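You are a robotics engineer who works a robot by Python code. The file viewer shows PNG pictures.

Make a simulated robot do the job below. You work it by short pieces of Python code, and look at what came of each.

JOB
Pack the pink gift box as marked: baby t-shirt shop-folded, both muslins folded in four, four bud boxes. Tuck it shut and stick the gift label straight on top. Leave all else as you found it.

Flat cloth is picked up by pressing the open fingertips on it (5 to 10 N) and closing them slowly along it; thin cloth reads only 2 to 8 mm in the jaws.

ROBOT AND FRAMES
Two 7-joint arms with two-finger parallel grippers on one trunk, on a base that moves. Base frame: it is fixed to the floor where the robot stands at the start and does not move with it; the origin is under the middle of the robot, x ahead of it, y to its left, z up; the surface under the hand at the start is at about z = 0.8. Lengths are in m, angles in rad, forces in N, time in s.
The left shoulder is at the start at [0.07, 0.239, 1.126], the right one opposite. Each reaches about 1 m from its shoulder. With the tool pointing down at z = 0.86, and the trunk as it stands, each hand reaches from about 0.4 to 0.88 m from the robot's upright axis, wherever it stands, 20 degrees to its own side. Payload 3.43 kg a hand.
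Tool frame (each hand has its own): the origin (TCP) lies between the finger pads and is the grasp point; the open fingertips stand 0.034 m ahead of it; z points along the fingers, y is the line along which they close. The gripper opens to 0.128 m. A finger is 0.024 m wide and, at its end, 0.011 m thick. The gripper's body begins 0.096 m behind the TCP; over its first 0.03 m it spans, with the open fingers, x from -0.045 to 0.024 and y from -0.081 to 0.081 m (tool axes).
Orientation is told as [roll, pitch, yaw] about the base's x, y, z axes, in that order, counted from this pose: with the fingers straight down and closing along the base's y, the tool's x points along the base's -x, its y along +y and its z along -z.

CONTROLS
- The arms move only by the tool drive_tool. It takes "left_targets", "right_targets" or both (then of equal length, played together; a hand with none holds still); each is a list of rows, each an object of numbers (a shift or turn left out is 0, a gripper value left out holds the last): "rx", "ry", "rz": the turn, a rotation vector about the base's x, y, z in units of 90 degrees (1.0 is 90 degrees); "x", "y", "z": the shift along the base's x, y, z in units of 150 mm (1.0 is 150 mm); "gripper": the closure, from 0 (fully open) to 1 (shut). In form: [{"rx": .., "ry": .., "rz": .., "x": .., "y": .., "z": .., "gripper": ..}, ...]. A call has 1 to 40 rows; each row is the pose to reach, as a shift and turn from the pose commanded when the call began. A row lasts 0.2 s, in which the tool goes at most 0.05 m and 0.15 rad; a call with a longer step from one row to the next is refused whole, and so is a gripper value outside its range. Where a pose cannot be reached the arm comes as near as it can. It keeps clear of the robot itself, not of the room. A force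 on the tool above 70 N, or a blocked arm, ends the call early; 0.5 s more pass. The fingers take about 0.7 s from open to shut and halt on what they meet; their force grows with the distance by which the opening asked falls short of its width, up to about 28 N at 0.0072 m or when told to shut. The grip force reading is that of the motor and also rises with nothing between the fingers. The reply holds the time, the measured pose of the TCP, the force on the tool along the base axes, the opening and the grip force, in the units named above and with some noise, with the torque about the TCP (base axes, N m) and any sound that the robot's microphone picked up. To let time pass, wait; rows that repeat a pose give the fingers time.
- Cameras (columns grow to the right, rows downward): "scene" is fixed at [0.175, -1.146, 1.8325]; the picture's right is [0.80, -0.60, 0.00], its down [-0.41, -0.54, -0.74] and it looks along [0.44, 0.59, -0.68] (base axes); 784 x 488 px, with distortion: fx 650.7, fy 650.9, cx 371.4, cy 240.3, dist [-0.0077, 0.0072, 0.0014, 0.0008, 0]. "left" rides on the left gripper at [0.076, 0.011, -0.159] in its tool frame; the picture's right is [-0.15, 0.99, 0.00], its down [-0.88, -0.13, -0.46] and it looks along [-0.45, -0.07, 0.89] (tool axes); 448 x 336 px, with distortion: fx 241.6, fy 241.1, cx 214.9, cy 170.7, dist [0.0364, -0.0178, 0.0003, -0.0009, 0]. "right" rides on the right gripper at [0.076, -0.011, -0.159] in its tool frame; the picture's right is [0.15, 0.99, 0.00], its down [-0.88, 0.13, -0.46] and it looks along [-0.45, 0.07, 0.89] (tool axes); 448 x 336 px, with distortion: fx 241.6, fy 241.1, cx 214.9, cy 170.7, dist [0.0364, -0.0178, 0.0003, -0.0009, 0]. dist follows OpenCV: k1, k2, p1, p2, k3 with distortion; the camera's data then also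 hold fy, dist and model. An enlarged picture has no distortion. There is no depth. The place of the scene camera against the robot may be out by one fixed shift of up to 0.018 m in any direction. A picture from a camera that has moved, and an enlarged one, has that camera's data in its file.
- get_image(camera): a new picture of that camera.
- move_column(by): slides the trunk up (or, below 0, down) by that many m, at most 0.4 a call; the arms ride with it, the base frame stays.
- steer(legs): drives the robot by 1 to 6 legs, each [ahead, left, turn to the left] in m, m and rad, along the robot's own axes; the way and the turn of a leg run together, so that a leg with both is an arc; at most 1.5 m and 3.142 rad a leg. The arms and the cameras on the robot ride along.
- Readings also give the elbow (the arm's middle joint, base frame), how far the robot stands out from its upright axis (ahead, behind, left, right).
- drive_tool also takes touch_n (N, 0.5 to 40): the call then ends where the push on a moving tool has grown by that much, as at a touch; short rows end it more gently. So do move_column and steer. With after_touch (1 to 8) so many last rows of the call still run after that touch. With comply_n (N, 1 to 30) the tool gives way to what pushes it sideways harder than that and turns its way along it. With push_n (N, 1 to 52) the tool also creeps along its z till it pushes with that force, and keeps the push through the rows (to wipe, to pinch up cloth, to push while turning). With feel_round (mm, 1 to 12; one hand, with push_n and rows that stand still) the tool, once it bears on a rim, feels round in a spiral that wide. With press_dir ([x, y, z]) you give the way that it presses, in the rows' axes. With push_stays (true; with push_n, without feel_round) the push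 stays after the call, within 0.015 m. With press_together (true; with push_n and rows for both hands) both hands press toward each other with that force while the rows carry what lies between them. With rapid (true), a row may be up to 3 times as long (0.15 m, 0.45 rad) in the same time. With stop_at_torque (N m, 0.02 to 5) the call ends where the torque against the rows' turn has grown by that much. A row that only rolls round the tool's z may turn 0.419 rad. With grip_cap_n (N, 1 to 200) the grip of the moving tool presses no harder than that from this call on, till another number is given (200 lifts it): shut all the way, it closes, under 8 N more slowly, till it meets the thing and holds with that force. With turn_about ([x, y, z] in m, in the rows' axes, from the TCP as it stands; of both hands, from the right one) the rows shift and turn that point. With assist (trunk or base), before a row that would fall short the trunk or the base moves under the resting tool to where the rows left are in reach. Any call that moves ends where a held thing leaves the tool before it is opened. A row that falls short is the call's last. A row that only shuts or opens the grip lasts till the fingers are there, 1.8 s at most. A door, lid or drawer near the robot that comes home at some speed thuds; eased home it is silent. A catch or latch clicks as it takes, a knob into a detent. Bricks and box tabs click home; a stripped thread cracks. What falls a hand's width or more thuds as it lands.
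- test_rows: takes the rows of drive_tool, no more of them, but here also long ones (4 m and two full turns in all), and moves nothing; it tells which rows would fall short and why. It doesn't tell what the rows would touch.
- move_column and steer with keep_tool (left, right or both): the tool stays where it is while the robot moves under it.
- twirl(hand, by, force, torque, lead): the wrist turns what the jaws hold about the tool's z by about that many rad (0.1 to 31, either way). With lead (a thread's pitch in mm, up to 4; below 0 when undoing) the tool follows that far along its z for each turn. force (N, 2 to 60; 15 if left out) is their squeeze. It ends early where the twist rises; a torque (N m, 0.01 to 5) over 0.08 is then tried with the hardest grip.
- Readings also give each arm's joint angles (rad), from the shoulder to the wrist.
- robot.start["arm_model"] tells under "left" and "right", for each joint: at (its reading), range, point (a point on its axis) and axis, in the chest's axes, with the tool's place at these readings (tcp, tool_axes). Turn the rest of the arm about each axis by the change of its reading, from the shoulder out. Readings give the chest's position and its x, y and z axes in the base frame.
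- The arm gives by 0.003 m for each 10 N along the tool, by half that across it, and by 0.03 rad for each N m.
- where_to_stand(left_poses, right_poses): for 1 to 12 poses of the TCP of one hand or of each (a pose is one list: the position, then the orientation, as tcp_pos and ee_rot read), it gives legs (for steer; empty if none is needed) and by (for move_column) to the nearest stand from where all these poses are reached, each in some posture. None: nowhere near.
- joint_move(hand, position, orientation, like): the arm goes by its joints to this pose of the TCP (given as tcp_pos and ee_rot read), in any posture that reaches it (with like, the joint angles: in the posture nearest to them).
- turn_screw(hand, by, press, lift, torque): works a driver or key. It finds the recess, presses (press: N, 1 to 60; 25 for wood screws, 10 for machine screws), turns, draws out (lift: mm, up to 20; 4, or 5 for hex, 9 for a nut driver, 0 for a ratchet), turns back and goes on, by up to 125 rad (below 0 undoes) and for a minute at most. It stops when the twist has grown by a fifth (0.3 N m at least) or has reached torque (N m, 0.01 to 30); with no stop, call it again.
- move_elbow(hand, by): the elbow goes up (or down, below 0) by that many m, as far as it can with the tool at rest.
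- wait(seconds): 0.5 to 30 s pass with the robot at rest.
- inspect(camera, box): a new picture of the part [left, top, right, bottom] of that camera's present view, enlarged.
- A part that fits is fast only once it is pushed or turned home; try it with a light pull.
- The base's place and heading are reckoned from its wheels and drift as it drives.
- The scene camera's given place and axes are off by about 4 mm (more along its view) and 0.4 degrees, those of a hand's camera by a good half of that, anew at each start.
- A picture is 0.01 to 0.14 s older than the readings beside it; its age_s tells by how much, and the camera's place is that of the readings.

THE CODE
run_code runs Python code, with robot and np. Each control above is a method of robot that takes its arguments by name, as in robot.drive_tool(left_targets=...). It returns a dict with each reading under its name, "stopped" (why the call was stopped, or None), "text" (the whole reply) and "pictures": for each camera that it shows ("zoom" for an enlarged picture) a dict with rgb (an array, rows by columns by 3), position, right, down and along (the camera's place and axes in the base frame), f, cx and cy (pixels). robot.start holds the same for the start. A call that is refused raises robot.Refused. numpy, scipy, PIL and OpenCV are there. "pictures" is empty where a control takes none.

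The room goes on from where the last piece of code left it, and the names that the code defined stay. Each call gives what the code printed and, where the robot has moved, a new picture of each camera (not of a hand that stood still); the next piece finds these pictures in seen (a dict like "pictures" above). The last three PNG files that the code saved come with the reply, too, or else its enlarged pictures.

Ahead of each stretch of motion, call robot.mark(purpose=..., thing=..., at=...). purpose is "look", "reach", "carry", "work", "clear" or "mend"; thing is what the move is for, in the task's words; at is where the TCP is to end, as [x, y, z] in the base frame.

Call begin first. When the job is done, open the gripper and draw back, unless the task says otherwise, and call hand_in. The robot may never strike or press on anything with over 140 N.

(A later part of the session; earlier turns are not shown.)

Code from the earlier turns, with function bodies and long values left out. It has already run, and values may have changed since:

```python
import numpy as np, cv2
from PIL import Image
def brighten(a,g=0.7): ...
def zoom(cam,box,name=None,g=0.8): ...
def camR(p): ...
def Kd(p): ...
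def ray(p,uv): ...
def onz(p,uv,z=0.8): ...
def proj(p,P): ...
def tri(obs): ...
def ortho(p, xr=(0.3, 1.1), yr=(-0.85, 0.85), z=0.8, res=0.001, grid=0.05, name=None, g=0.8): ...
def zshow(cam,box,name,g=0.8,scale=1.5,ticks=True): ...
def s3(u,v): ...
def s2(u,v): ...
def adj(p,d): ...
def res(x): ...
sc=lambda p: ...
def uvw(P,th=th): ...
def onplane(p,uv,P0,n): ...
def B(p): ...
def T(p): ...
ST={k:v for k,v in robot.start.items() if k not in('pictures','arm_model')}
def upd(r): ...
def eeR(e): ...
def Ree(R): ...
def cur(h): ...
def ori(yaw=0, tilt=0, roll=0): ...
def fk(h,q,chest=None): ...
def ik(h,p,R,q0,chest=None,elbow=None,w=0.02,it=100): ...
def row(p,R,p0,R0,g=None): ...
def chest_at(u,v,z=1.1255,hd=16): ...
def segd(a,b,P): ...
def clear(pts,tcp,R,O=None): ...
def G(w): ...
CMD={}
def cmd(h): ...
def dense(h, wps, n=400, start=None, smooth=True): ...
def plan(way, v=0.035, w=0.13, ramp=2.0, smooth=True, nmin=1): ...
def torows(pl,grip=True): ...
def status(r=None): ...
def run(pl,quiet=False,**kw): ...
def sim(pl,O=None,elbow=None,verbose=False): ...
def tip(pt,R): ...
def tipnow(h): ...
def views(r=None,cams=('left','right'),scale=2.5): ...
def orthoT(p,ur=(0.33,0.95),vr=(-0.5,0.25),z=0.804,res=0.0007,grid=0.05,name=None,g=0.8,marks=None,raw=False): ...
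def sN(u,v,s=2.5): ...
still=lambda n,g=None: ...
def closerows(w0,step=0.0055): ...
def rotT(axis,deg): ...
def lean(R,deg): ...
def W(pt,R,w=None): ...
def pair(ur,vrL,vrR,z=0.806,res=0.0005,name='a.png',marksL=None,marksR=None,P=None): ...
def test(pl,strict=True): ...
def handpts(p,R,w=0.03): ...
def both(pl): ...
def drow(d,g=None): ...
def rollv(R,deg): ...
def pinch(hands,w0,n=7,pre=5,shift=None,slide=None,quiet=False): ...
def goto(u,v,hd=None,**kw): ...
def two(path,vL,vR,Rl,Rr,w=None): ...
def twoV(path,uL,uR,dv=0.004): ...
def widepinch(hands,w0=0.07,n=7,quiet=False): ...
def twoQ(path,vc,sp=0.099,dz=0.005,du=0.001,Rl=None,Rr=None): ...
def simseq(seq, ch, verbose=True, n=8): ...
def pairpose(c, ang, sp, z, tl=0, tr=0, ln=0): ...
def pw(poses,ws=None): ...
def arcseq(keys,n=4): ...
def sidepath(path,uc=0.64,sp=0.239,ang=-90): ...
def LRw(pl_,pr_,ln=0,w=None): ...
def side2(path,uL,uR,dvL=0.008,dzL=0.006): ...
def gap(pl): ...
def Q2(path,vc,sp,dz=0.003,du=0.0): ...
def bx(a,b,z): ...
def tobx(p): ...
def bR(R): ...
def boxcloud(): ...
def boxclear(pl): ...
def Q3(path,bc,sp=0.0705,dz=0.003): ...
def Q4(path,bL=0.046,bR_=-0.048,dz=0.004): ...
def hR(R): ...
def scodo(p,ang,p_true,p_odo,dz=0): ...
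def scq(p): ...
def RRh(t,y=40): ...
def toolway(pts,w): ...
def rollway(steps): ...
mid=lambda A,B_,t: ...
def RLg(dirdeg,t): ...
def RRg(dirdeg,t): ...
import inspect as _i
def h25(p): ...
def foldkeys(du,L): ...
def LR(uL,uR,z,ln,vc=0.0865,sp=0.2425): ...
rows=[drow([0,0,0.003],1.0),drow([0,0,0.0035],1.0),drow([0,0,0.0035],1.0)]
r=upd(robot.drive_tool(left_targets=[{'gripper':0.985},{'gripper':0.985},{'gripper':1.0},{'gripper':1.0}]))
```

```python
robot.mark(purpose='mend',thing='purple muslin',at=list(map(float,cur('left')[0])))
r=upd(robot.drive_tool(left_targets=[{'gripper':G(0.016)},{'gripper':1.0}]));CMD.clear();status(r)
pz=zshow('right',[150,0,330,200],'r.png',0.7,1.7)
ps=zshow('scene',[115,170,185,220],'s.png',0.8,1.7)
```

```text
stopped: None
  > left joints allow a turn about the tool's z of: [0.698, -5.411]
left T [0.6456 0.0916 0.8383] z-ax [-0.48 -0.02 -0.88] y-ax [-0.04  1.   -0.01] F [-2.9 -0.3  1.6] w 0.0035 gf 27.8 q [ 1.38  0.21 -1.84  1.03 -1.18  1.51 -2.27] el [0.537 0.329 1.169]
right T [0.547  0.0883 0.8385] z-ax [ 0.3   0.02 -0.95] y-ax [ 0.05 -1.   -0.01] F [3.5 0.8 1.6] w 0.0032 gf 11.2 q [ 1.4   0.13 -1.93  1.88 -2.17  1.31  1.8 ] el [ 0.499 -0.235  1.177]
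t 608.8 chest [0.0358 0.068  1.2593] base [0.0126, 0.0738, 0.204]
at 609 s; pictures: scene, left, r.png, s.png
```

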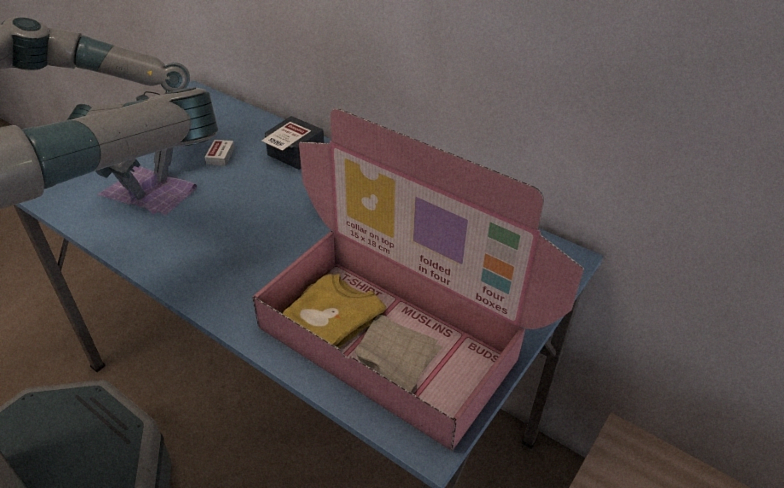

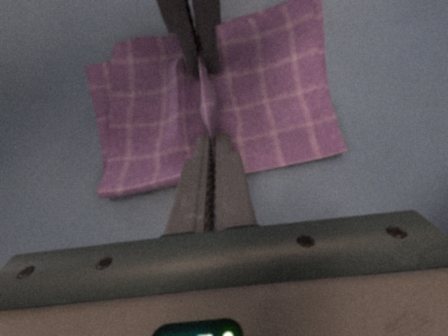

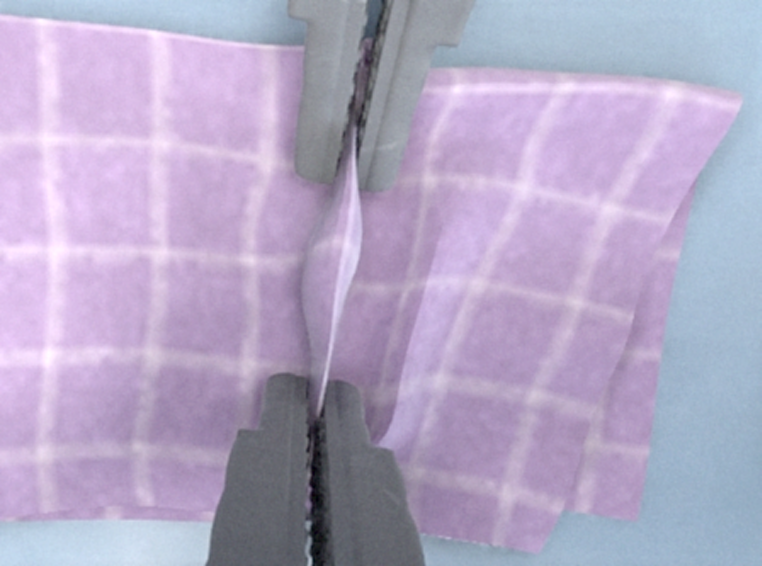

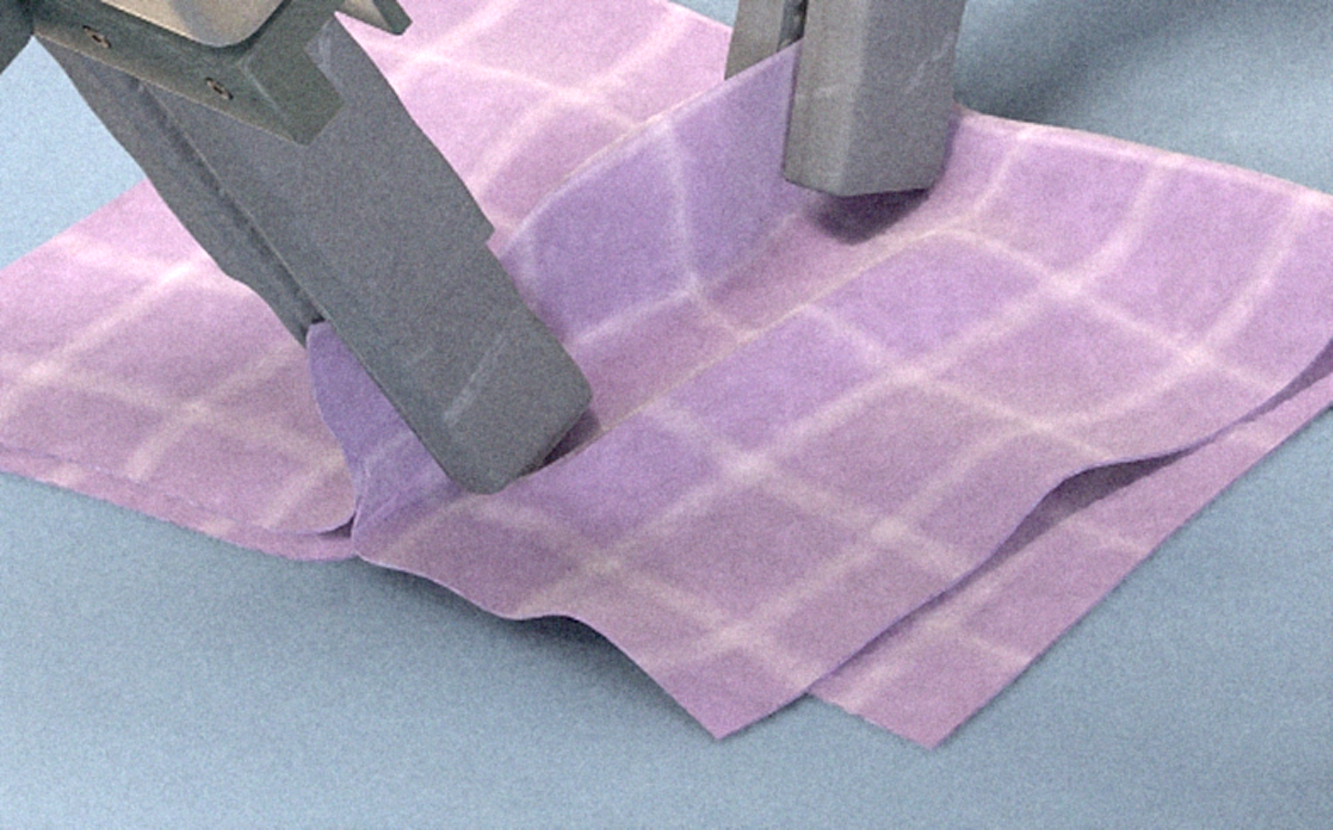

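```python
print(tipnow('left'),tipnow('right'))
c3=(0.5935,0.090)
def pp(c,ang,sp,z,tl,tr,ln,dz=0.002):
    s=pairpose(c,ang,sp,z,tl,tr,ln);s['left'][0][2]+=dz;return s
ps_=[pp(c3,-87.5,0.0705,0.83,28,17,0),pp(c3,-87.5,0.0705,0.94,28,17,0)]
pl=plan(pw(ps_,[0,0]),v=0.016)
test(pl);print(gap(pl))
robot.mark(purpose='work',thing='purple muslin',at=list(map(float,B([0.645,0.092,0.97]))))
r=run(pl)
P=views()
ps=zshow('scene',[95,120,215,220],'s.png',0.8,1.7)
```

```text
[0.6293 0.0908 0.8084] [0.5571 0.089  0.806 ]
11 rows; every row is in reach
0.02368211411992714
stopped: None
  > left joints allow a turn about the tool's z of: [0.873, -5.411]
  > right joints allow a turn about the tool's z of: [1.571, -4.887]
left T [0.6461 0.0922 0.9712] z-ax [-0.47 -0.02 -0.88] y-ax [-0.05  1.    0.  ] F [-0.5 -0.3 -0.3] w 0.0035 gf 28.2 q [ 1.56  0.28 -1.78  1.2  -1.09  1.62 -2.13] el [0.544 0.356 1.25 ]
right T [0.548  0.0876 0.9718] z-ax [ 0.29  0.01 -0.96] y-ax [ 0.05 -1.    0.  ] F [1.3 0.3 0.6] w 0.0032 gf 11.3 q [ 1.6   0.16 -1.78  1.99 -1.92  1.42  1.77] el [ 0.505 -0.245  1.269]
t 611.7 chest [0.0361 0.068  1.2618] base [0.0126, 0.0738, 0.204]
at 613 s; pictures: scene, right, left, left.png, right.png, s.png
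```

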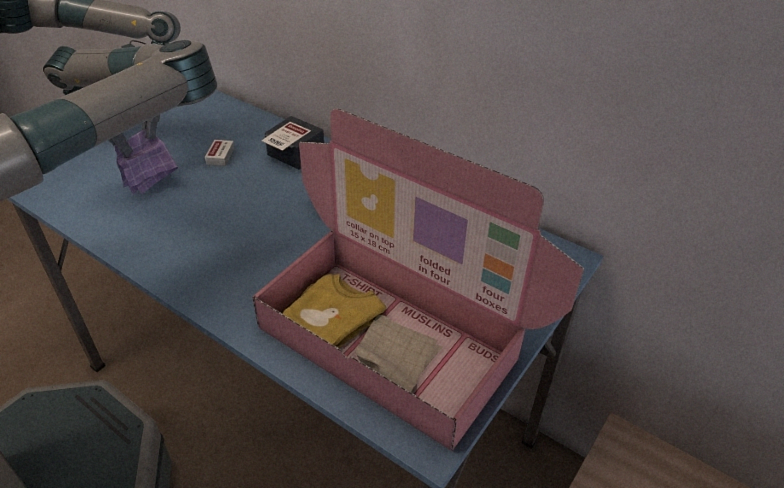

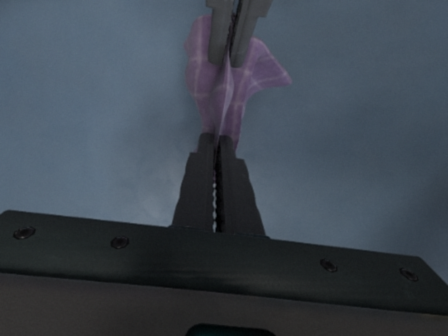

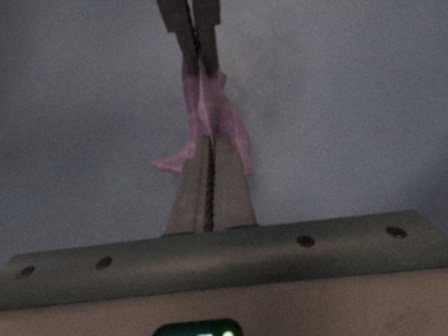

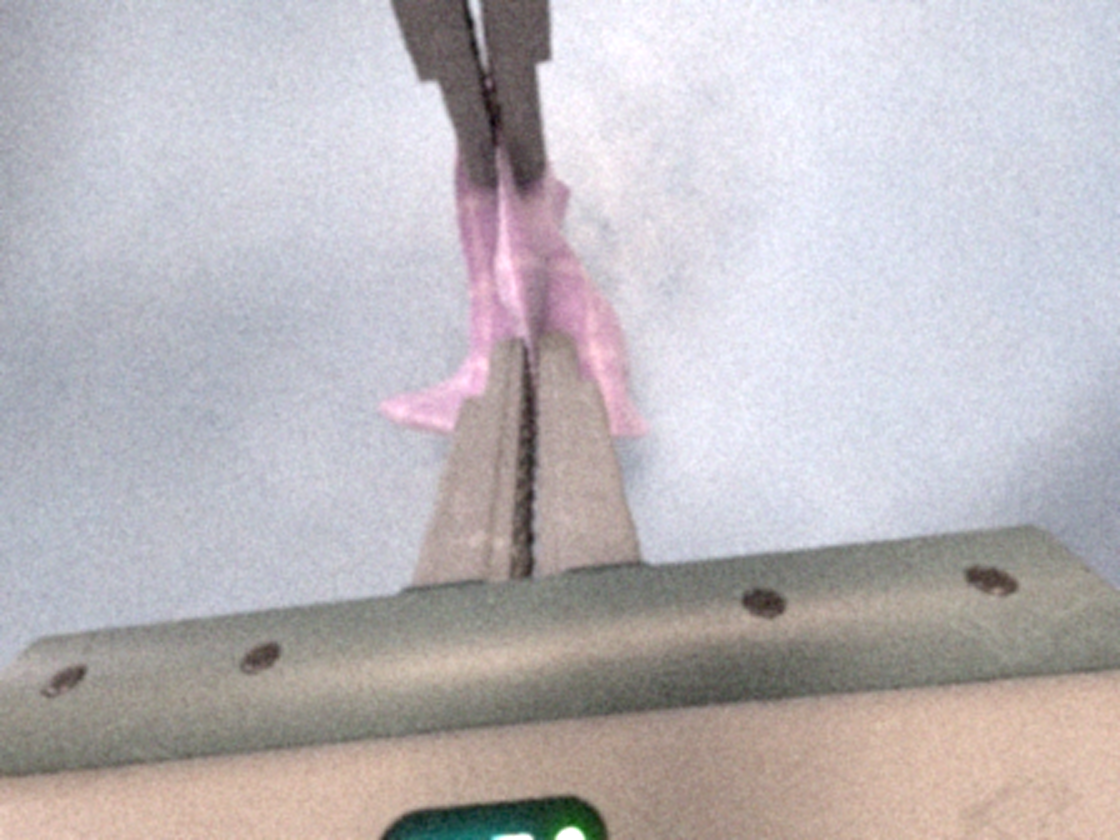

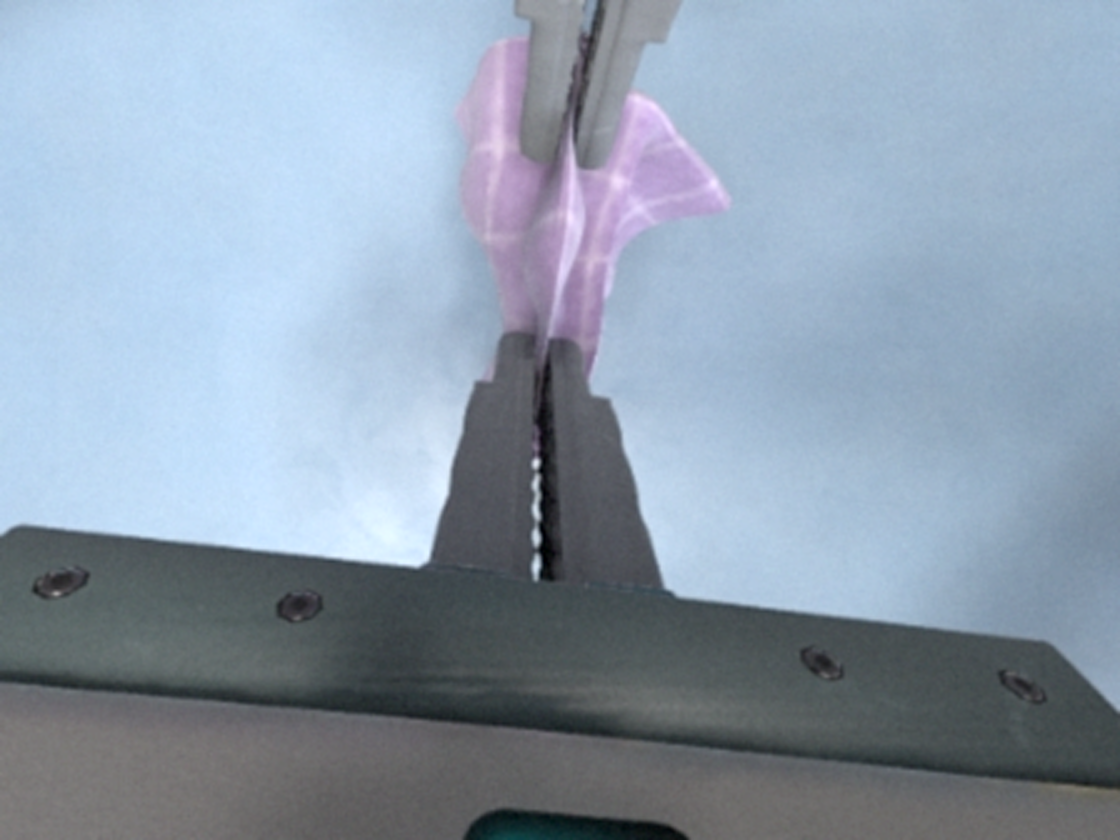

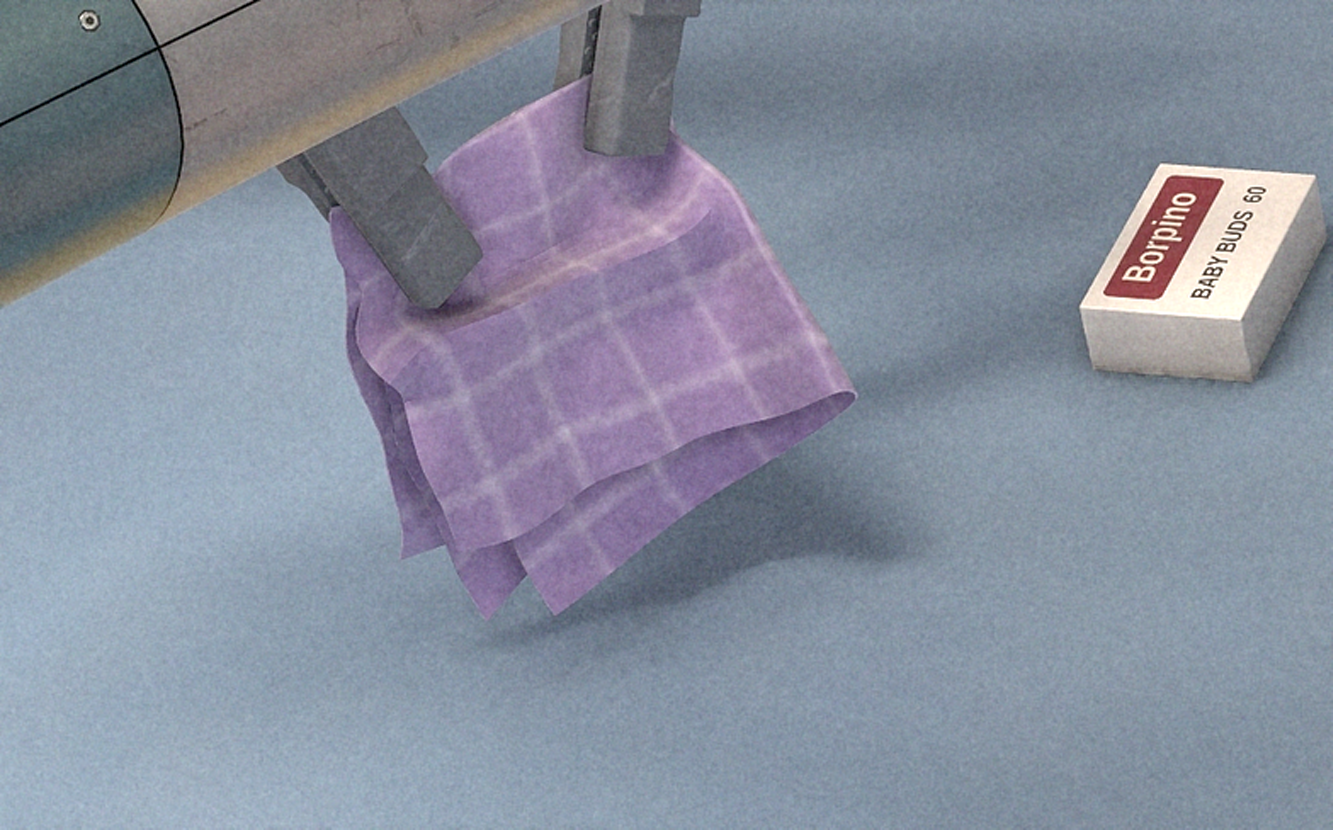

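```python
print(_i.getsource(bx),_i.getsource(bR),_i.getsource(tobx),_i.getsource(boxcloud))
BO=np.array([0.593,-0.736]);BA=-4.45
RQl=ori(90,28);RQr=ori(-90,17)
path=[(-0.20,1.04,0),(-0.09,1.015,28),(-0.05,0.965,36),(-0.048,0.932,36),(-0.11,0.881,21),(-0.151,0.842,6)]
seq=[{'left':(bx(p[0],0.035,p[1]),bR(lean(RQl,p[2]))),'right':(bx(p[0],-0.035,p[1]),bR(lean(RQr,p[2])))} for p in path]
q0={h:np.array(ST[h+'_joint angles']) for h in ['left','right']}
keys=[(0.5935,0.09,-87.5,0.0705,0.94,28,17,0),(0.56,0.04,-50,0.0705,0.99,28,17,0),(0.50,-0.04,-4.3,0.0705,1.04,28,17,0)]
ps_=arcseq(keys,4)[1:]
for s in ps_: s['left'][0][2]+=0.002
pl=plan(pw(ps_,[0]*len(ps_)),v=0.025,w=0.11)
test(pl);print(gap(pl));both(pl)
```

```text
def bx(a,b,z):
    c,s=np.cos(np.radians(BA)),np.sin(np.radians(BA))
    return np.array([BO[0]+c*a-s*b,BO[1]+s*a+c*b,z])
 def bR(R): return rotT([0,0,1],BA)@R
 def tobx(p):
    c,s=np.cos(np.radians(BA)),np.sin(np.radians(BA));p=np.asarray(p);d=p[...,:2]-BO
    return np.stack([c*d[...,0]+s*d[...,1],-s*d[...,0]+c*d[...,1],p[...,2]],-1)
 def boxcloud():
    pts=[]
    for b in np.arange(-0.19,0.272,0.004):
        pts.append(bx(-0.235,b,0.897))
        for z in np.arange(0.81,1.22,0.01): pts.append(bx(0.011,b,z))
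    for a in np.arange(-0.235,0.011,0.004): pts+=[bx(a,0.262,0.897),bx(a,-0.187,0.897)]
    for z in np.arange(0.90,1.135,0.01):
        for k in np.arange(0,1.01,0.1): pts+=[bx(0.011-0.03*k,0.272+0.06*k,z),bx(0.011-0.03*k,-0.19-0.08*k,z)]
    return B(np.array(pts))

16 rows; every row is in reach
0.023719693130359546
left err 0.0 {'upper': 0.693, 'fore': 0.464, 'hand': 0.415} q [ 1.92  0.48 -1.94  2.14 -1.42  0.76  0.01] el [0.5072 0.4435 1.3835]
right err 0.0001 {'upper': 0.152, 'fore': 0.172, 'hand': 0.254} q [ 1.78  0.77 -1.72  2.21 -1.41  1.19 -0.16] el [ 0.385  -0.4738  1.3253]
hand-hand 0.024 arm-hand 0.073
at 613 s; pictures: scene
```

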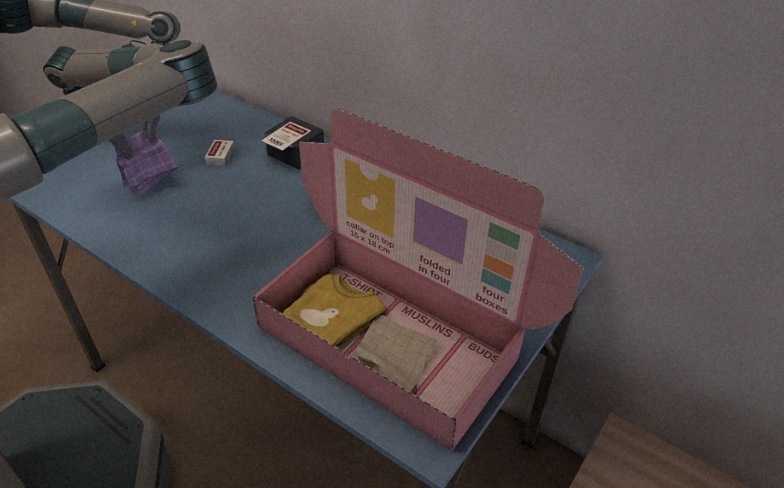

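```python
robot.mark(purpose='carry',thing='purple muslin',at=list(map(float,B([0.50,0.01,1.07]))))
r=run(pl)
for z in (1.26,1.14):
    print('chest',z);simseq(seq,chest_at(-0.075,-0.608,z,11.5))
P=views()
ps=zshow('scene',[60,100,220,240],'s.png',0.8,1.7)
```

```text
stopped: None
  > left joints allow a turn about the tool's z of: [2.967, -4.014]
  > right joints allow a turn about the tool's z of: [3.142, -2.793]
left T [0.5054 0.0109 1.0724] z-ax [-0.03 -0.46 -0.89] y-ax [-1.    0.07 -0.  ] F [ 0.8 -0.1 -0.8] w 0.003 gf 27.7 q [ 1.93  0.48 -1.94  2.14 -1.41  0.76  0.02] el [0.503 0.442 1.388]
right T [ 0.4957 -0.0859  1.0721] z-ax [ 0.03  0.29 -0.96] y-ax [ 1.   -0.08  0.  ] F [ 1.2  1.1 -1.1] w 0.003 gf 10.8 q [ 1.77  0.77 -1.69  2.22 -1.42  1.21 -0.13] el [ 0.384 -0.475  1.32 ]
t 617.2 chest [0.035  0.0669 1.2597] base [0.0126, 0.0738, 0.204]
chest 1.26
   left e 0.0001 q [ 1.91  0.47 -1.94  2.13 -1.42  0.75  0.02] el [ 0.4025 -0.2378  1.3833] d 0.434
   right e 0.0000 q [ 1.75  0.78 -1.69  2.21 -1.41  1.21 -0.16] el [ 0.2762 -1.1538  1.3181] d 0.410
   gaps [0.023 0.108]
   left e 0.0000 q [ 1.84  0.45 -2.01  2.14 -2.21  0.78  0.33] el [ 0.4133 -0.2471  1.3555] d 0.433
   right e 0.0000 q [ 1.67  0.78 -1.76  2.25 -2.07  1.1  -0.04] el [ 0.2794 -1.1548  1.2891] d 0.398
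   gaps [0.023 0.108]
   left e 0.0001 q [ 1.68  0.44 -2.02  2.07 -2.51  0.82  0.38] el [ 0.4241 -0.25    1.2927] d 0.455
   right e 0.0000 q [ 1.53  0.76 -1.8   2.19 -2.38  1.05  0.01] el [ 0.2847 -1.1502  1.2426] d 0.416
   gaps [0.023 0.108]
   left e 0.0000 q [ 1.61  0.43 -2.03  2.03 -2.59  0.81  0.39] el [ 0.4261 -0.2524  1.2647] d 0.465
   right e 0.0000 q [ 1.47  0.76 -1.82  2.16 -2.46  1.02  0.03] el [ 0.2855 -1.1473  1.2211] d 0.426
   gaps [0.023 0.108]
   left e 0.0000 q [ 1.6   0.41 -2.09  2.03 -2.36  0.71  0.37] el [ 0.4283 -0.26    1.2595] d 0.465
   right e 0.0000 q [ 1.46  0.75 -1.86  2.15 -2.21  0.99 -0.02] el [ 0.2872 -1.1447  1.2158] d 0.429
   gaps [0.023 0.108]
   left e 0.0000 q [ 1.63  0.36 -2.2   1.94 -1.98  0.52  0.2 ] el [ 0.4334 -0.2808  1.2683] d 0.491
   right e 0.0000 q [ 1.45  0.72 -1.89  2.05 -1.9   0.95 -0.17] el [ 0.2951 -1.1351  1.21  ] d 0.460
   gaps [0.023 0.108]
chest 1.14
   left e 0.0000 q [ 2.07  0.5  -1.79  2.07 -1.12  0.92 -0.1 ] el [ 0.3739 -0.2255  1.3221] d 0.455
   right e 0.0000 q [ 1.94  0.76 -1.57  2.12 -1.15  1.35 -0.21] el [ 0.2632 -1.1476  1.2618] d 0.438
   gaps [0.023 0.108]
   left e 0.0000 q [ 2.09  0.46 -1.96  2.11 -1.82  0.76  0.14] el [ 0.3764 -0.2377  1.3267] d 0.440
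   right e 0.0000 q [ 1.88  0.78 -1.65  2.21 -1.75  1.19 -0.14] el [ 0.2651 -1.1536  1.2407] d 0.410
   gaps [0.023 0.108]
   left e 0.0000 q [ 1.95  0.45 -1.99  2.1  -2.19  0.78  0.28] el [ 0.4005 -0.2432  1.2752] d 0.443
   right e 0.0000 q [ 1.76  0.78 -1.71  2.22 -2.07  1.12 -0.08] el [ 0.276  -1.1537  1.2002] d 0.408
   gaps [0.023 0.108]
   left e 0.0000 q [ 1.87  0.45 -2.    2.1  -2.28  0.79  0.31] el [ 0.4096 -0.2453  1.248 ] d 0.445
   right e 0.0000 q [ 1.7   0.78 -1.74  2.21 -2.16  1.09 -0.05] el [ 0.2798 -1.1532  1.1796] d 0.409
   gaps [0.023 0.108]
   left e 0.0000 q [ 1.85  0.44 -2.04  2.12 -2.05  0.71  0.28] el [ 0.4132 -0.2502  1.24  ] d 0.439
   right e 0.0000 q [ 1.68  0.77 -1.77  2.22 -1.93  1.09 -0.08] el [ 0.2811 -1.153   1.1704] d 0.407
   gaps [0.023 0.108]
   left e 0.0000 q [ 1.82  0.42 -2.08  2.05 -1.69  0.62  0.07] el [ 0.4183 -0.2576  1.2277] d 0.460
   right e 0.0000 q [ 1.63  0.75 -1.79  2.14 -1.67  1.09 -0.19] el [ 0.2878 -1.1471  1.1568] d 0.433
   gaps [0.023 0.108]
at 618 s; pictures: scene, right, left, left.png, right.png, s.png
```

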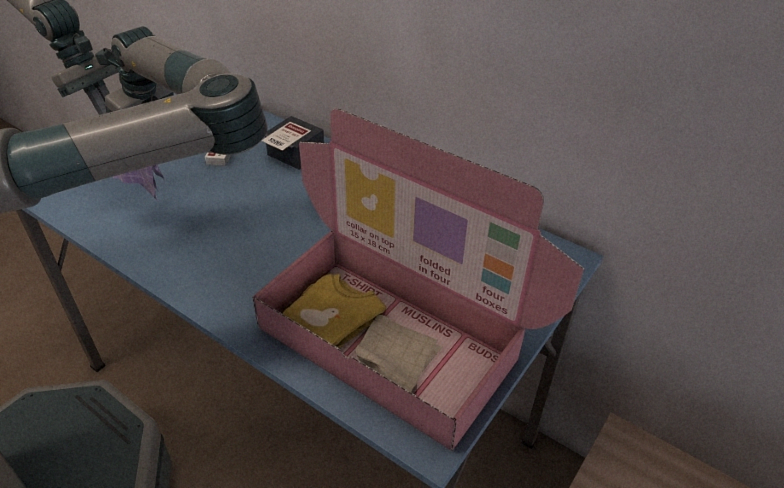

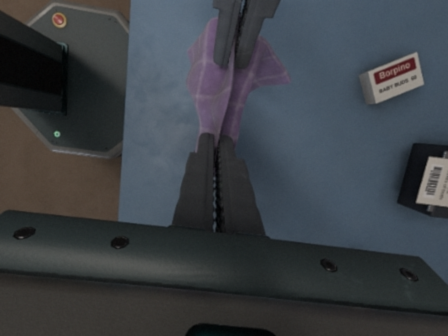

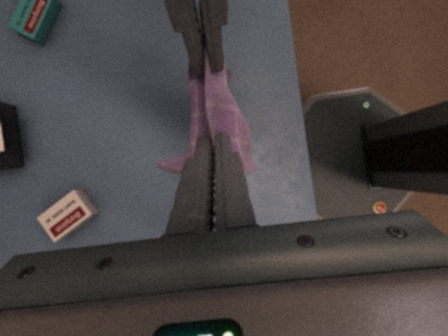

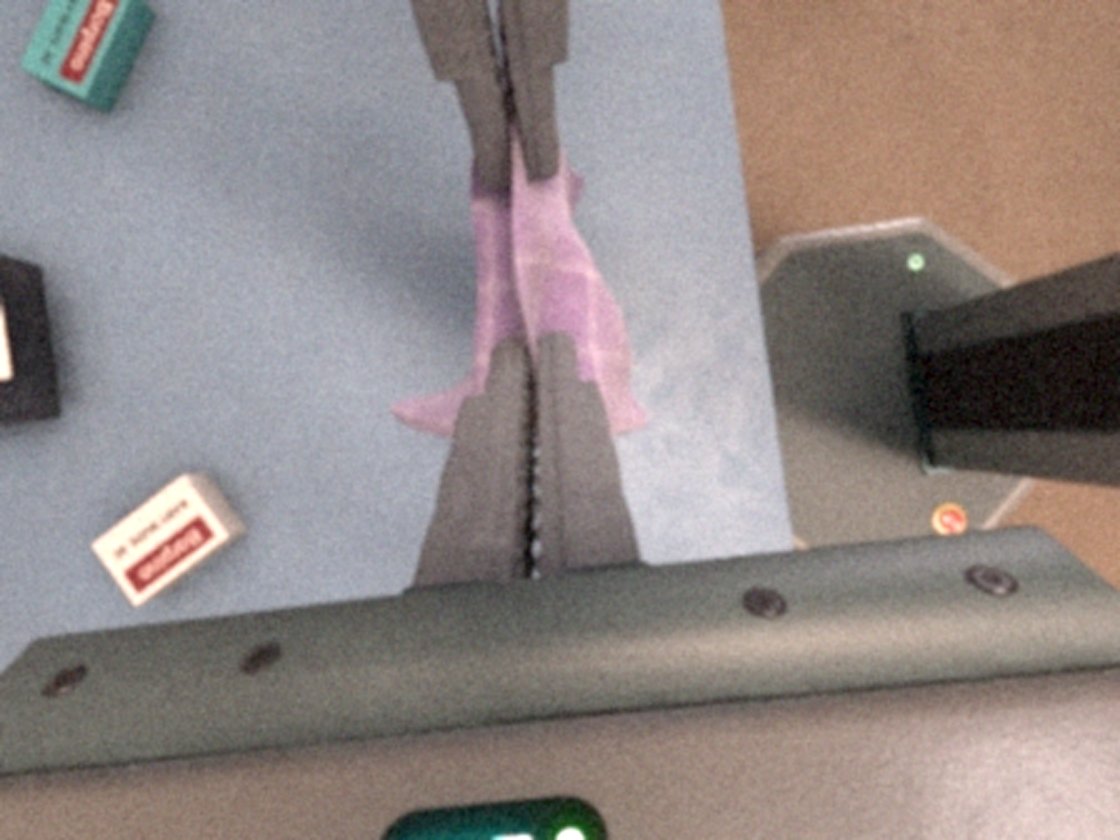

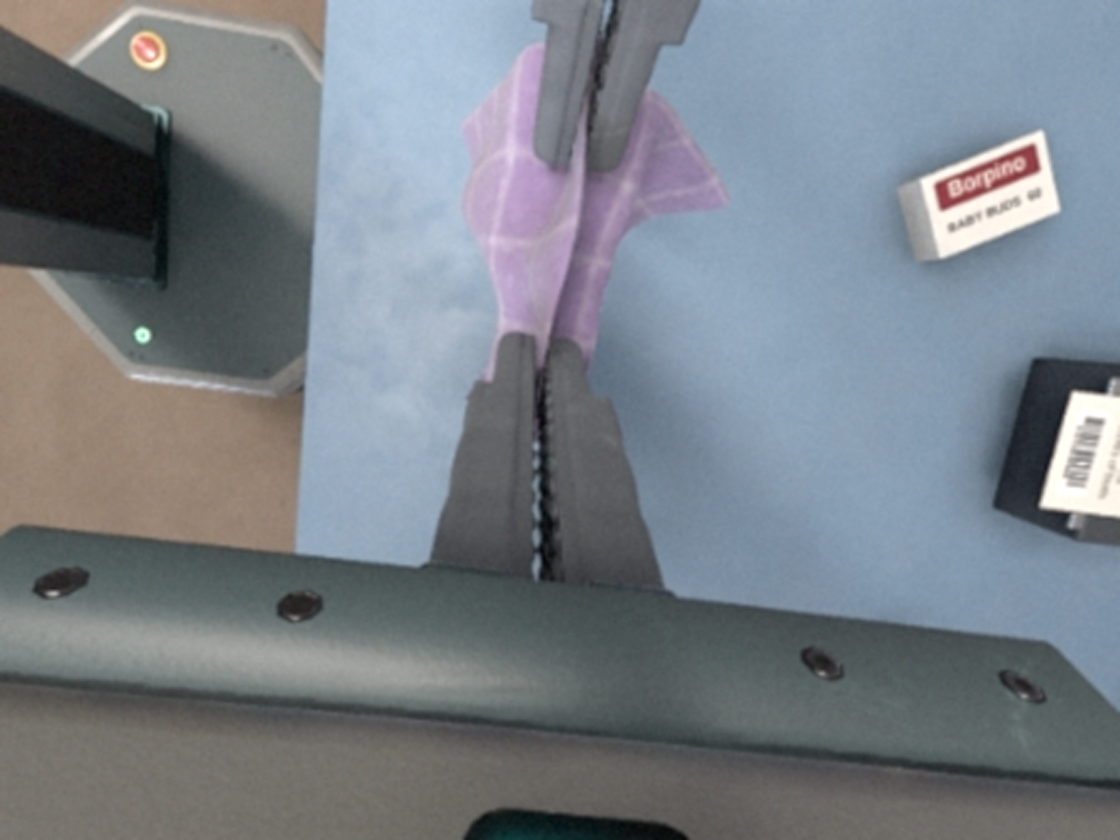

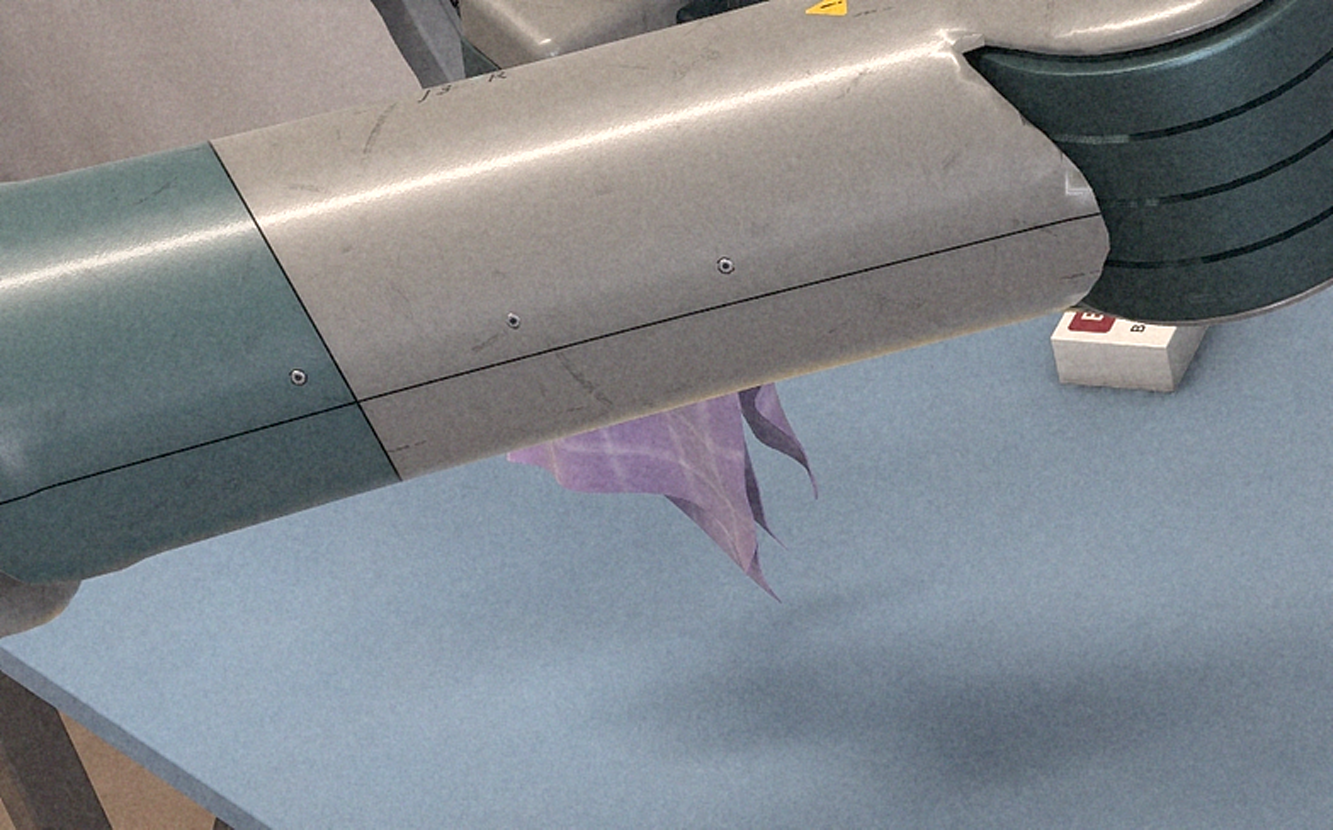

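```python
robot.mark(purpose='carry',thing='purple muslin',at=list(map(float,B([0.40,-0.665,1.07]))))
r=goto(-0.075,-0.608,11.5)
P=views()
a=orthoT(P['left'],ur=(0.30,0.68),vr=(-0.98,-0.42),z=0.805,res=0.0006);b=orthoT(P['right'],ur=(0.30,0.68),vr=(-0.98,-0.42),z=0.805,res=0.0006)
Image.fromarray(np.vstack([a,b])).save('a.png')
```

```text
stopped: None
left T [ 0.3891 -0.6759  1.0716] z-ax [-0.04 -0.46 -0.89] y-ax [-1.    0.09 -0.  ] F [ 1.1 -0.8 -0.8] w 0.003 gf 28.8 q [ 1.93  0.48 -1.94  2.15 -1.41  0.76  0.02] el [ 0.397 -0.246  1.387]
right T [ 0.3773 -0.7728  1.0722] z-ax [ 0.04  0.28 -0.96] y-ax [ 0.99 -0.1   0.01] F [ 1.1  0.4 -0.5] w 0.003 gf 11.0 q [ 1.76  0.77 -1.69  2.22 -1.42  1.21 -0.13] el [ 0.257 -1.161  1.32 ]
t 622.2 chest [-0.08   -0.6098  1.2598] base [0.0892, -0.6072, 0.18]
at 622 s; pictures: scene, right, left, left.png, right.png, a.png
```

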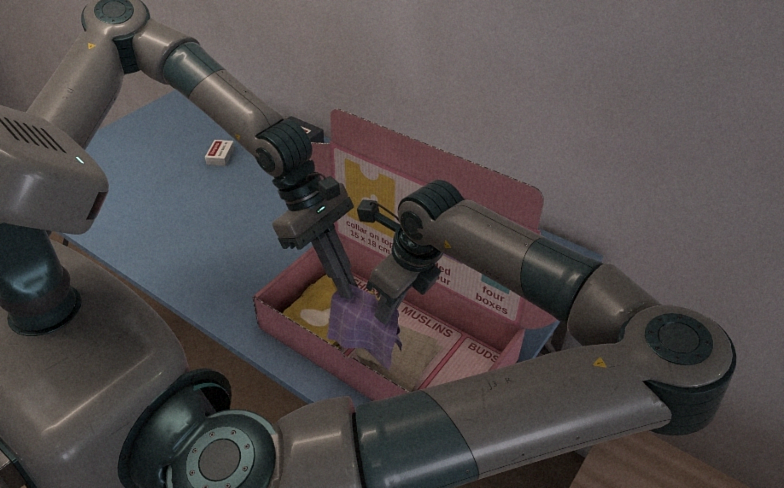

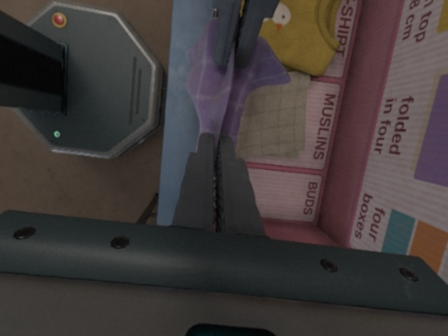

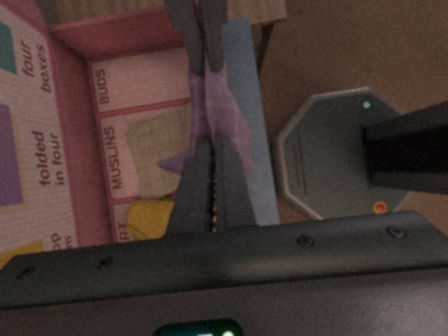

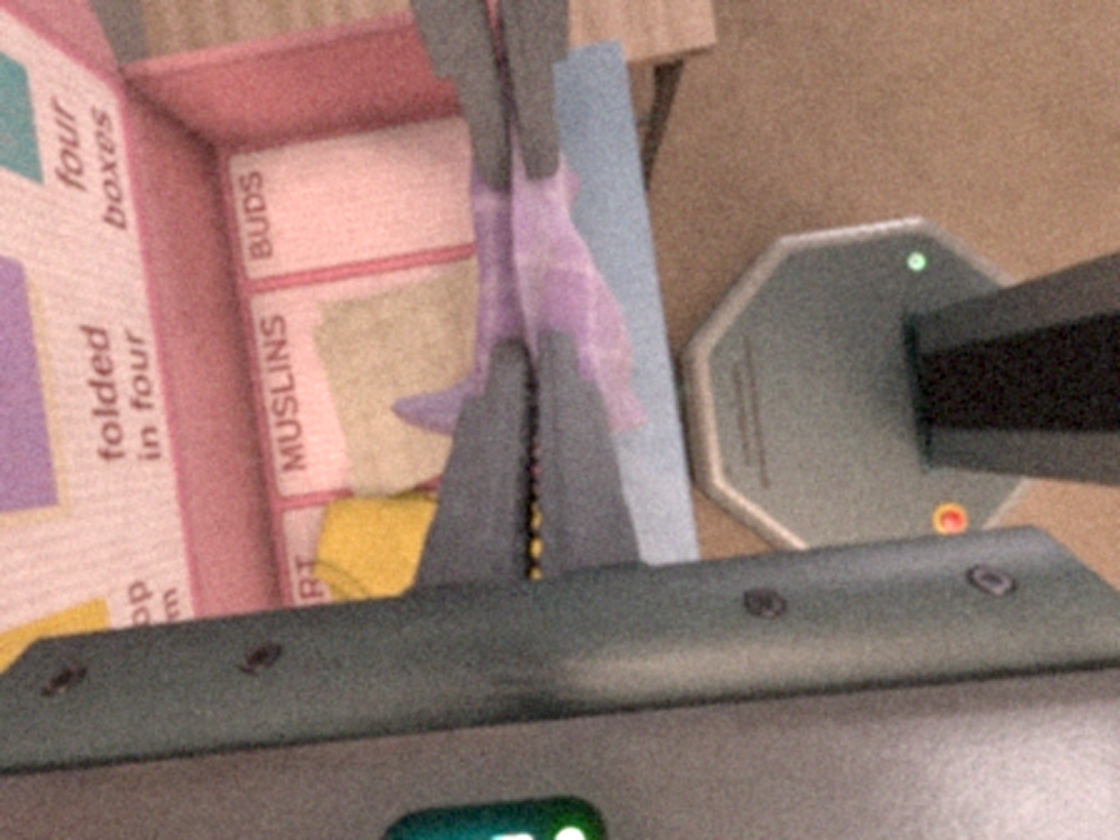

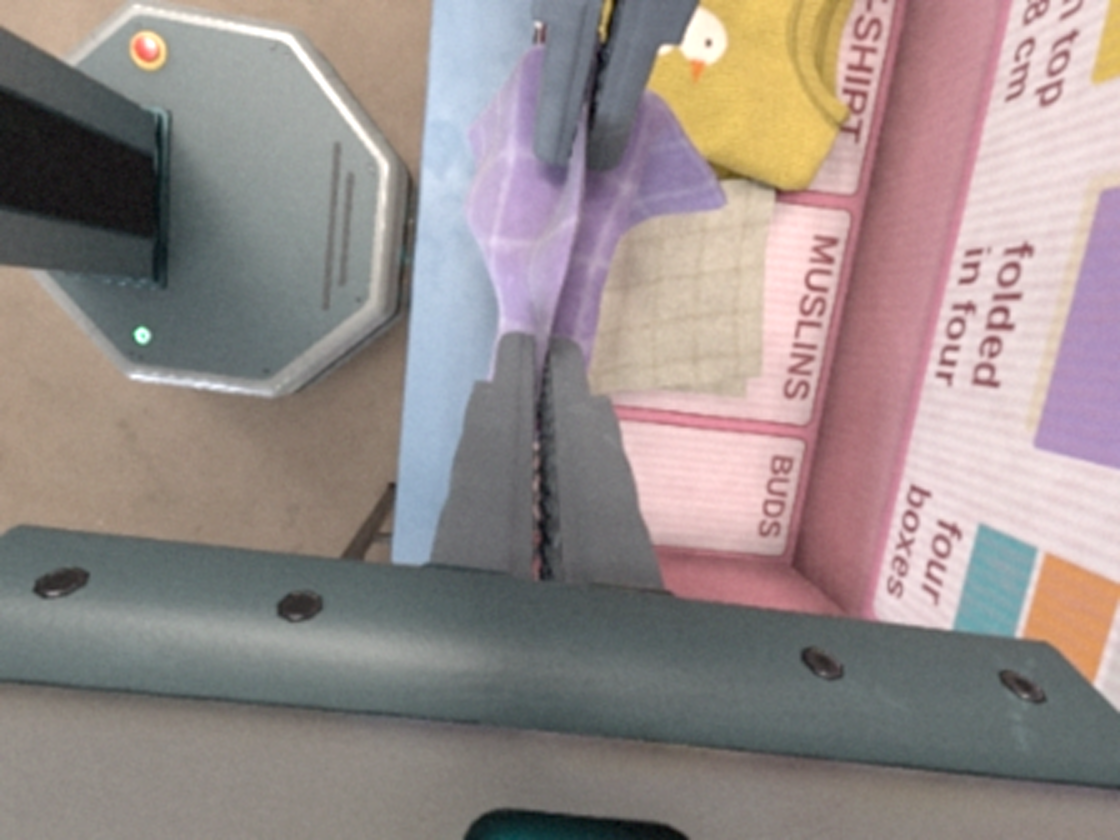

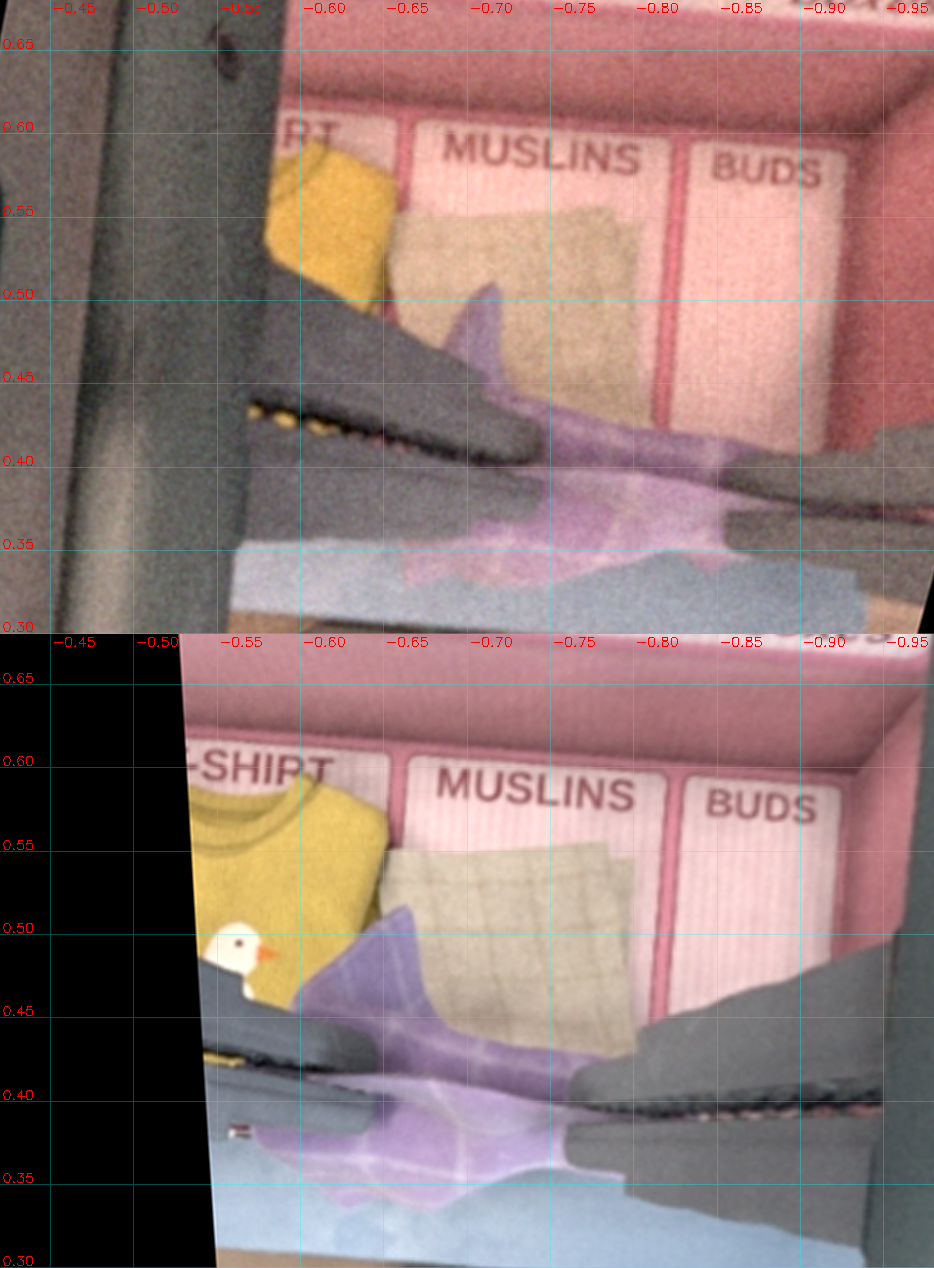

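```python
BO=np.array([0.6015,-0.7435]);BA=-3.9;OBS=boxcloud()
print(tobx(tipnow('left')),tobx(tipnow('right')))
RQl=ori(90,28);RQr=ori(-90,17)
full=[(-0.14,1.035,14),(-0.085,1.01,29),(-0.052,0.968,36),(-0.048,0.935,36),(-0.08,0.908,30),(-0.11,0.881,21),(-0.134,0.856,12),(-0.151,0.842,6)]
pl=plan(Q3(full,0.008,0.0705,0.002),v=0.02,w=0.09);test(pl);boxclear(pl);print(gap(pl))
pl=plan(Q3(full[:3],0.008,0.0705,0.002),v=0.02,w=0.09)
robot.mark(purpose='carry',thing='purple muslin',at=list(map(float,B(bx(-0.151,0.06,0.875)))))
r=run(pl)
P=views()
ps=zshow('scene',[300,250,500,420],'s.png',0.7,1.7)
```

```text
[-0.217   0.0373  1.0414] [-0.2211 -0.0348  1.0396]
20 rows; every row is in reach
left min clearance 0.032 at row 19 0.032
right min clearance 0.048 at row 19 0.048
0.02262792496579443
stopped: None
  > left joints allow a turn about the tool's z of: [4.014, -4.189]
  > right joints allow a turn about the tool's z of: [4.363, -3.665]
left T [ 0.5357 -0.6811  0.9942] z-ax [ 0.49 -0.5  -0.72] y-ax [-0.81  0.06 -0.59] F [ 0.3  1.1 -1.8] w 0.003 gf 27.7 q [ 1.69  0.48 -2.    2.06 -2.48  0.82  0.35] el [ 0.417 -0.248  1.294]
right T [ 0.5279 -0.7767  0.9941] z-ax [ 0.58  0.25 -0.78] y-ax [ 0.81 -0.05  0.58] F [-0.3 -0.2 -0.4] w 0.003 gf 10.5 q [ 1.54  0.73 -1.77  2.13 -2.34  1.03 -0.05] el [ 0.274 -1.148  1.242]
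t 625.9 chest [-0.0796 -0.6111  1.2599] base [0.0893, -0.6074, 0.18]
at 626 s; pictures: scene, right, left, left.png, right.png, s.png
```

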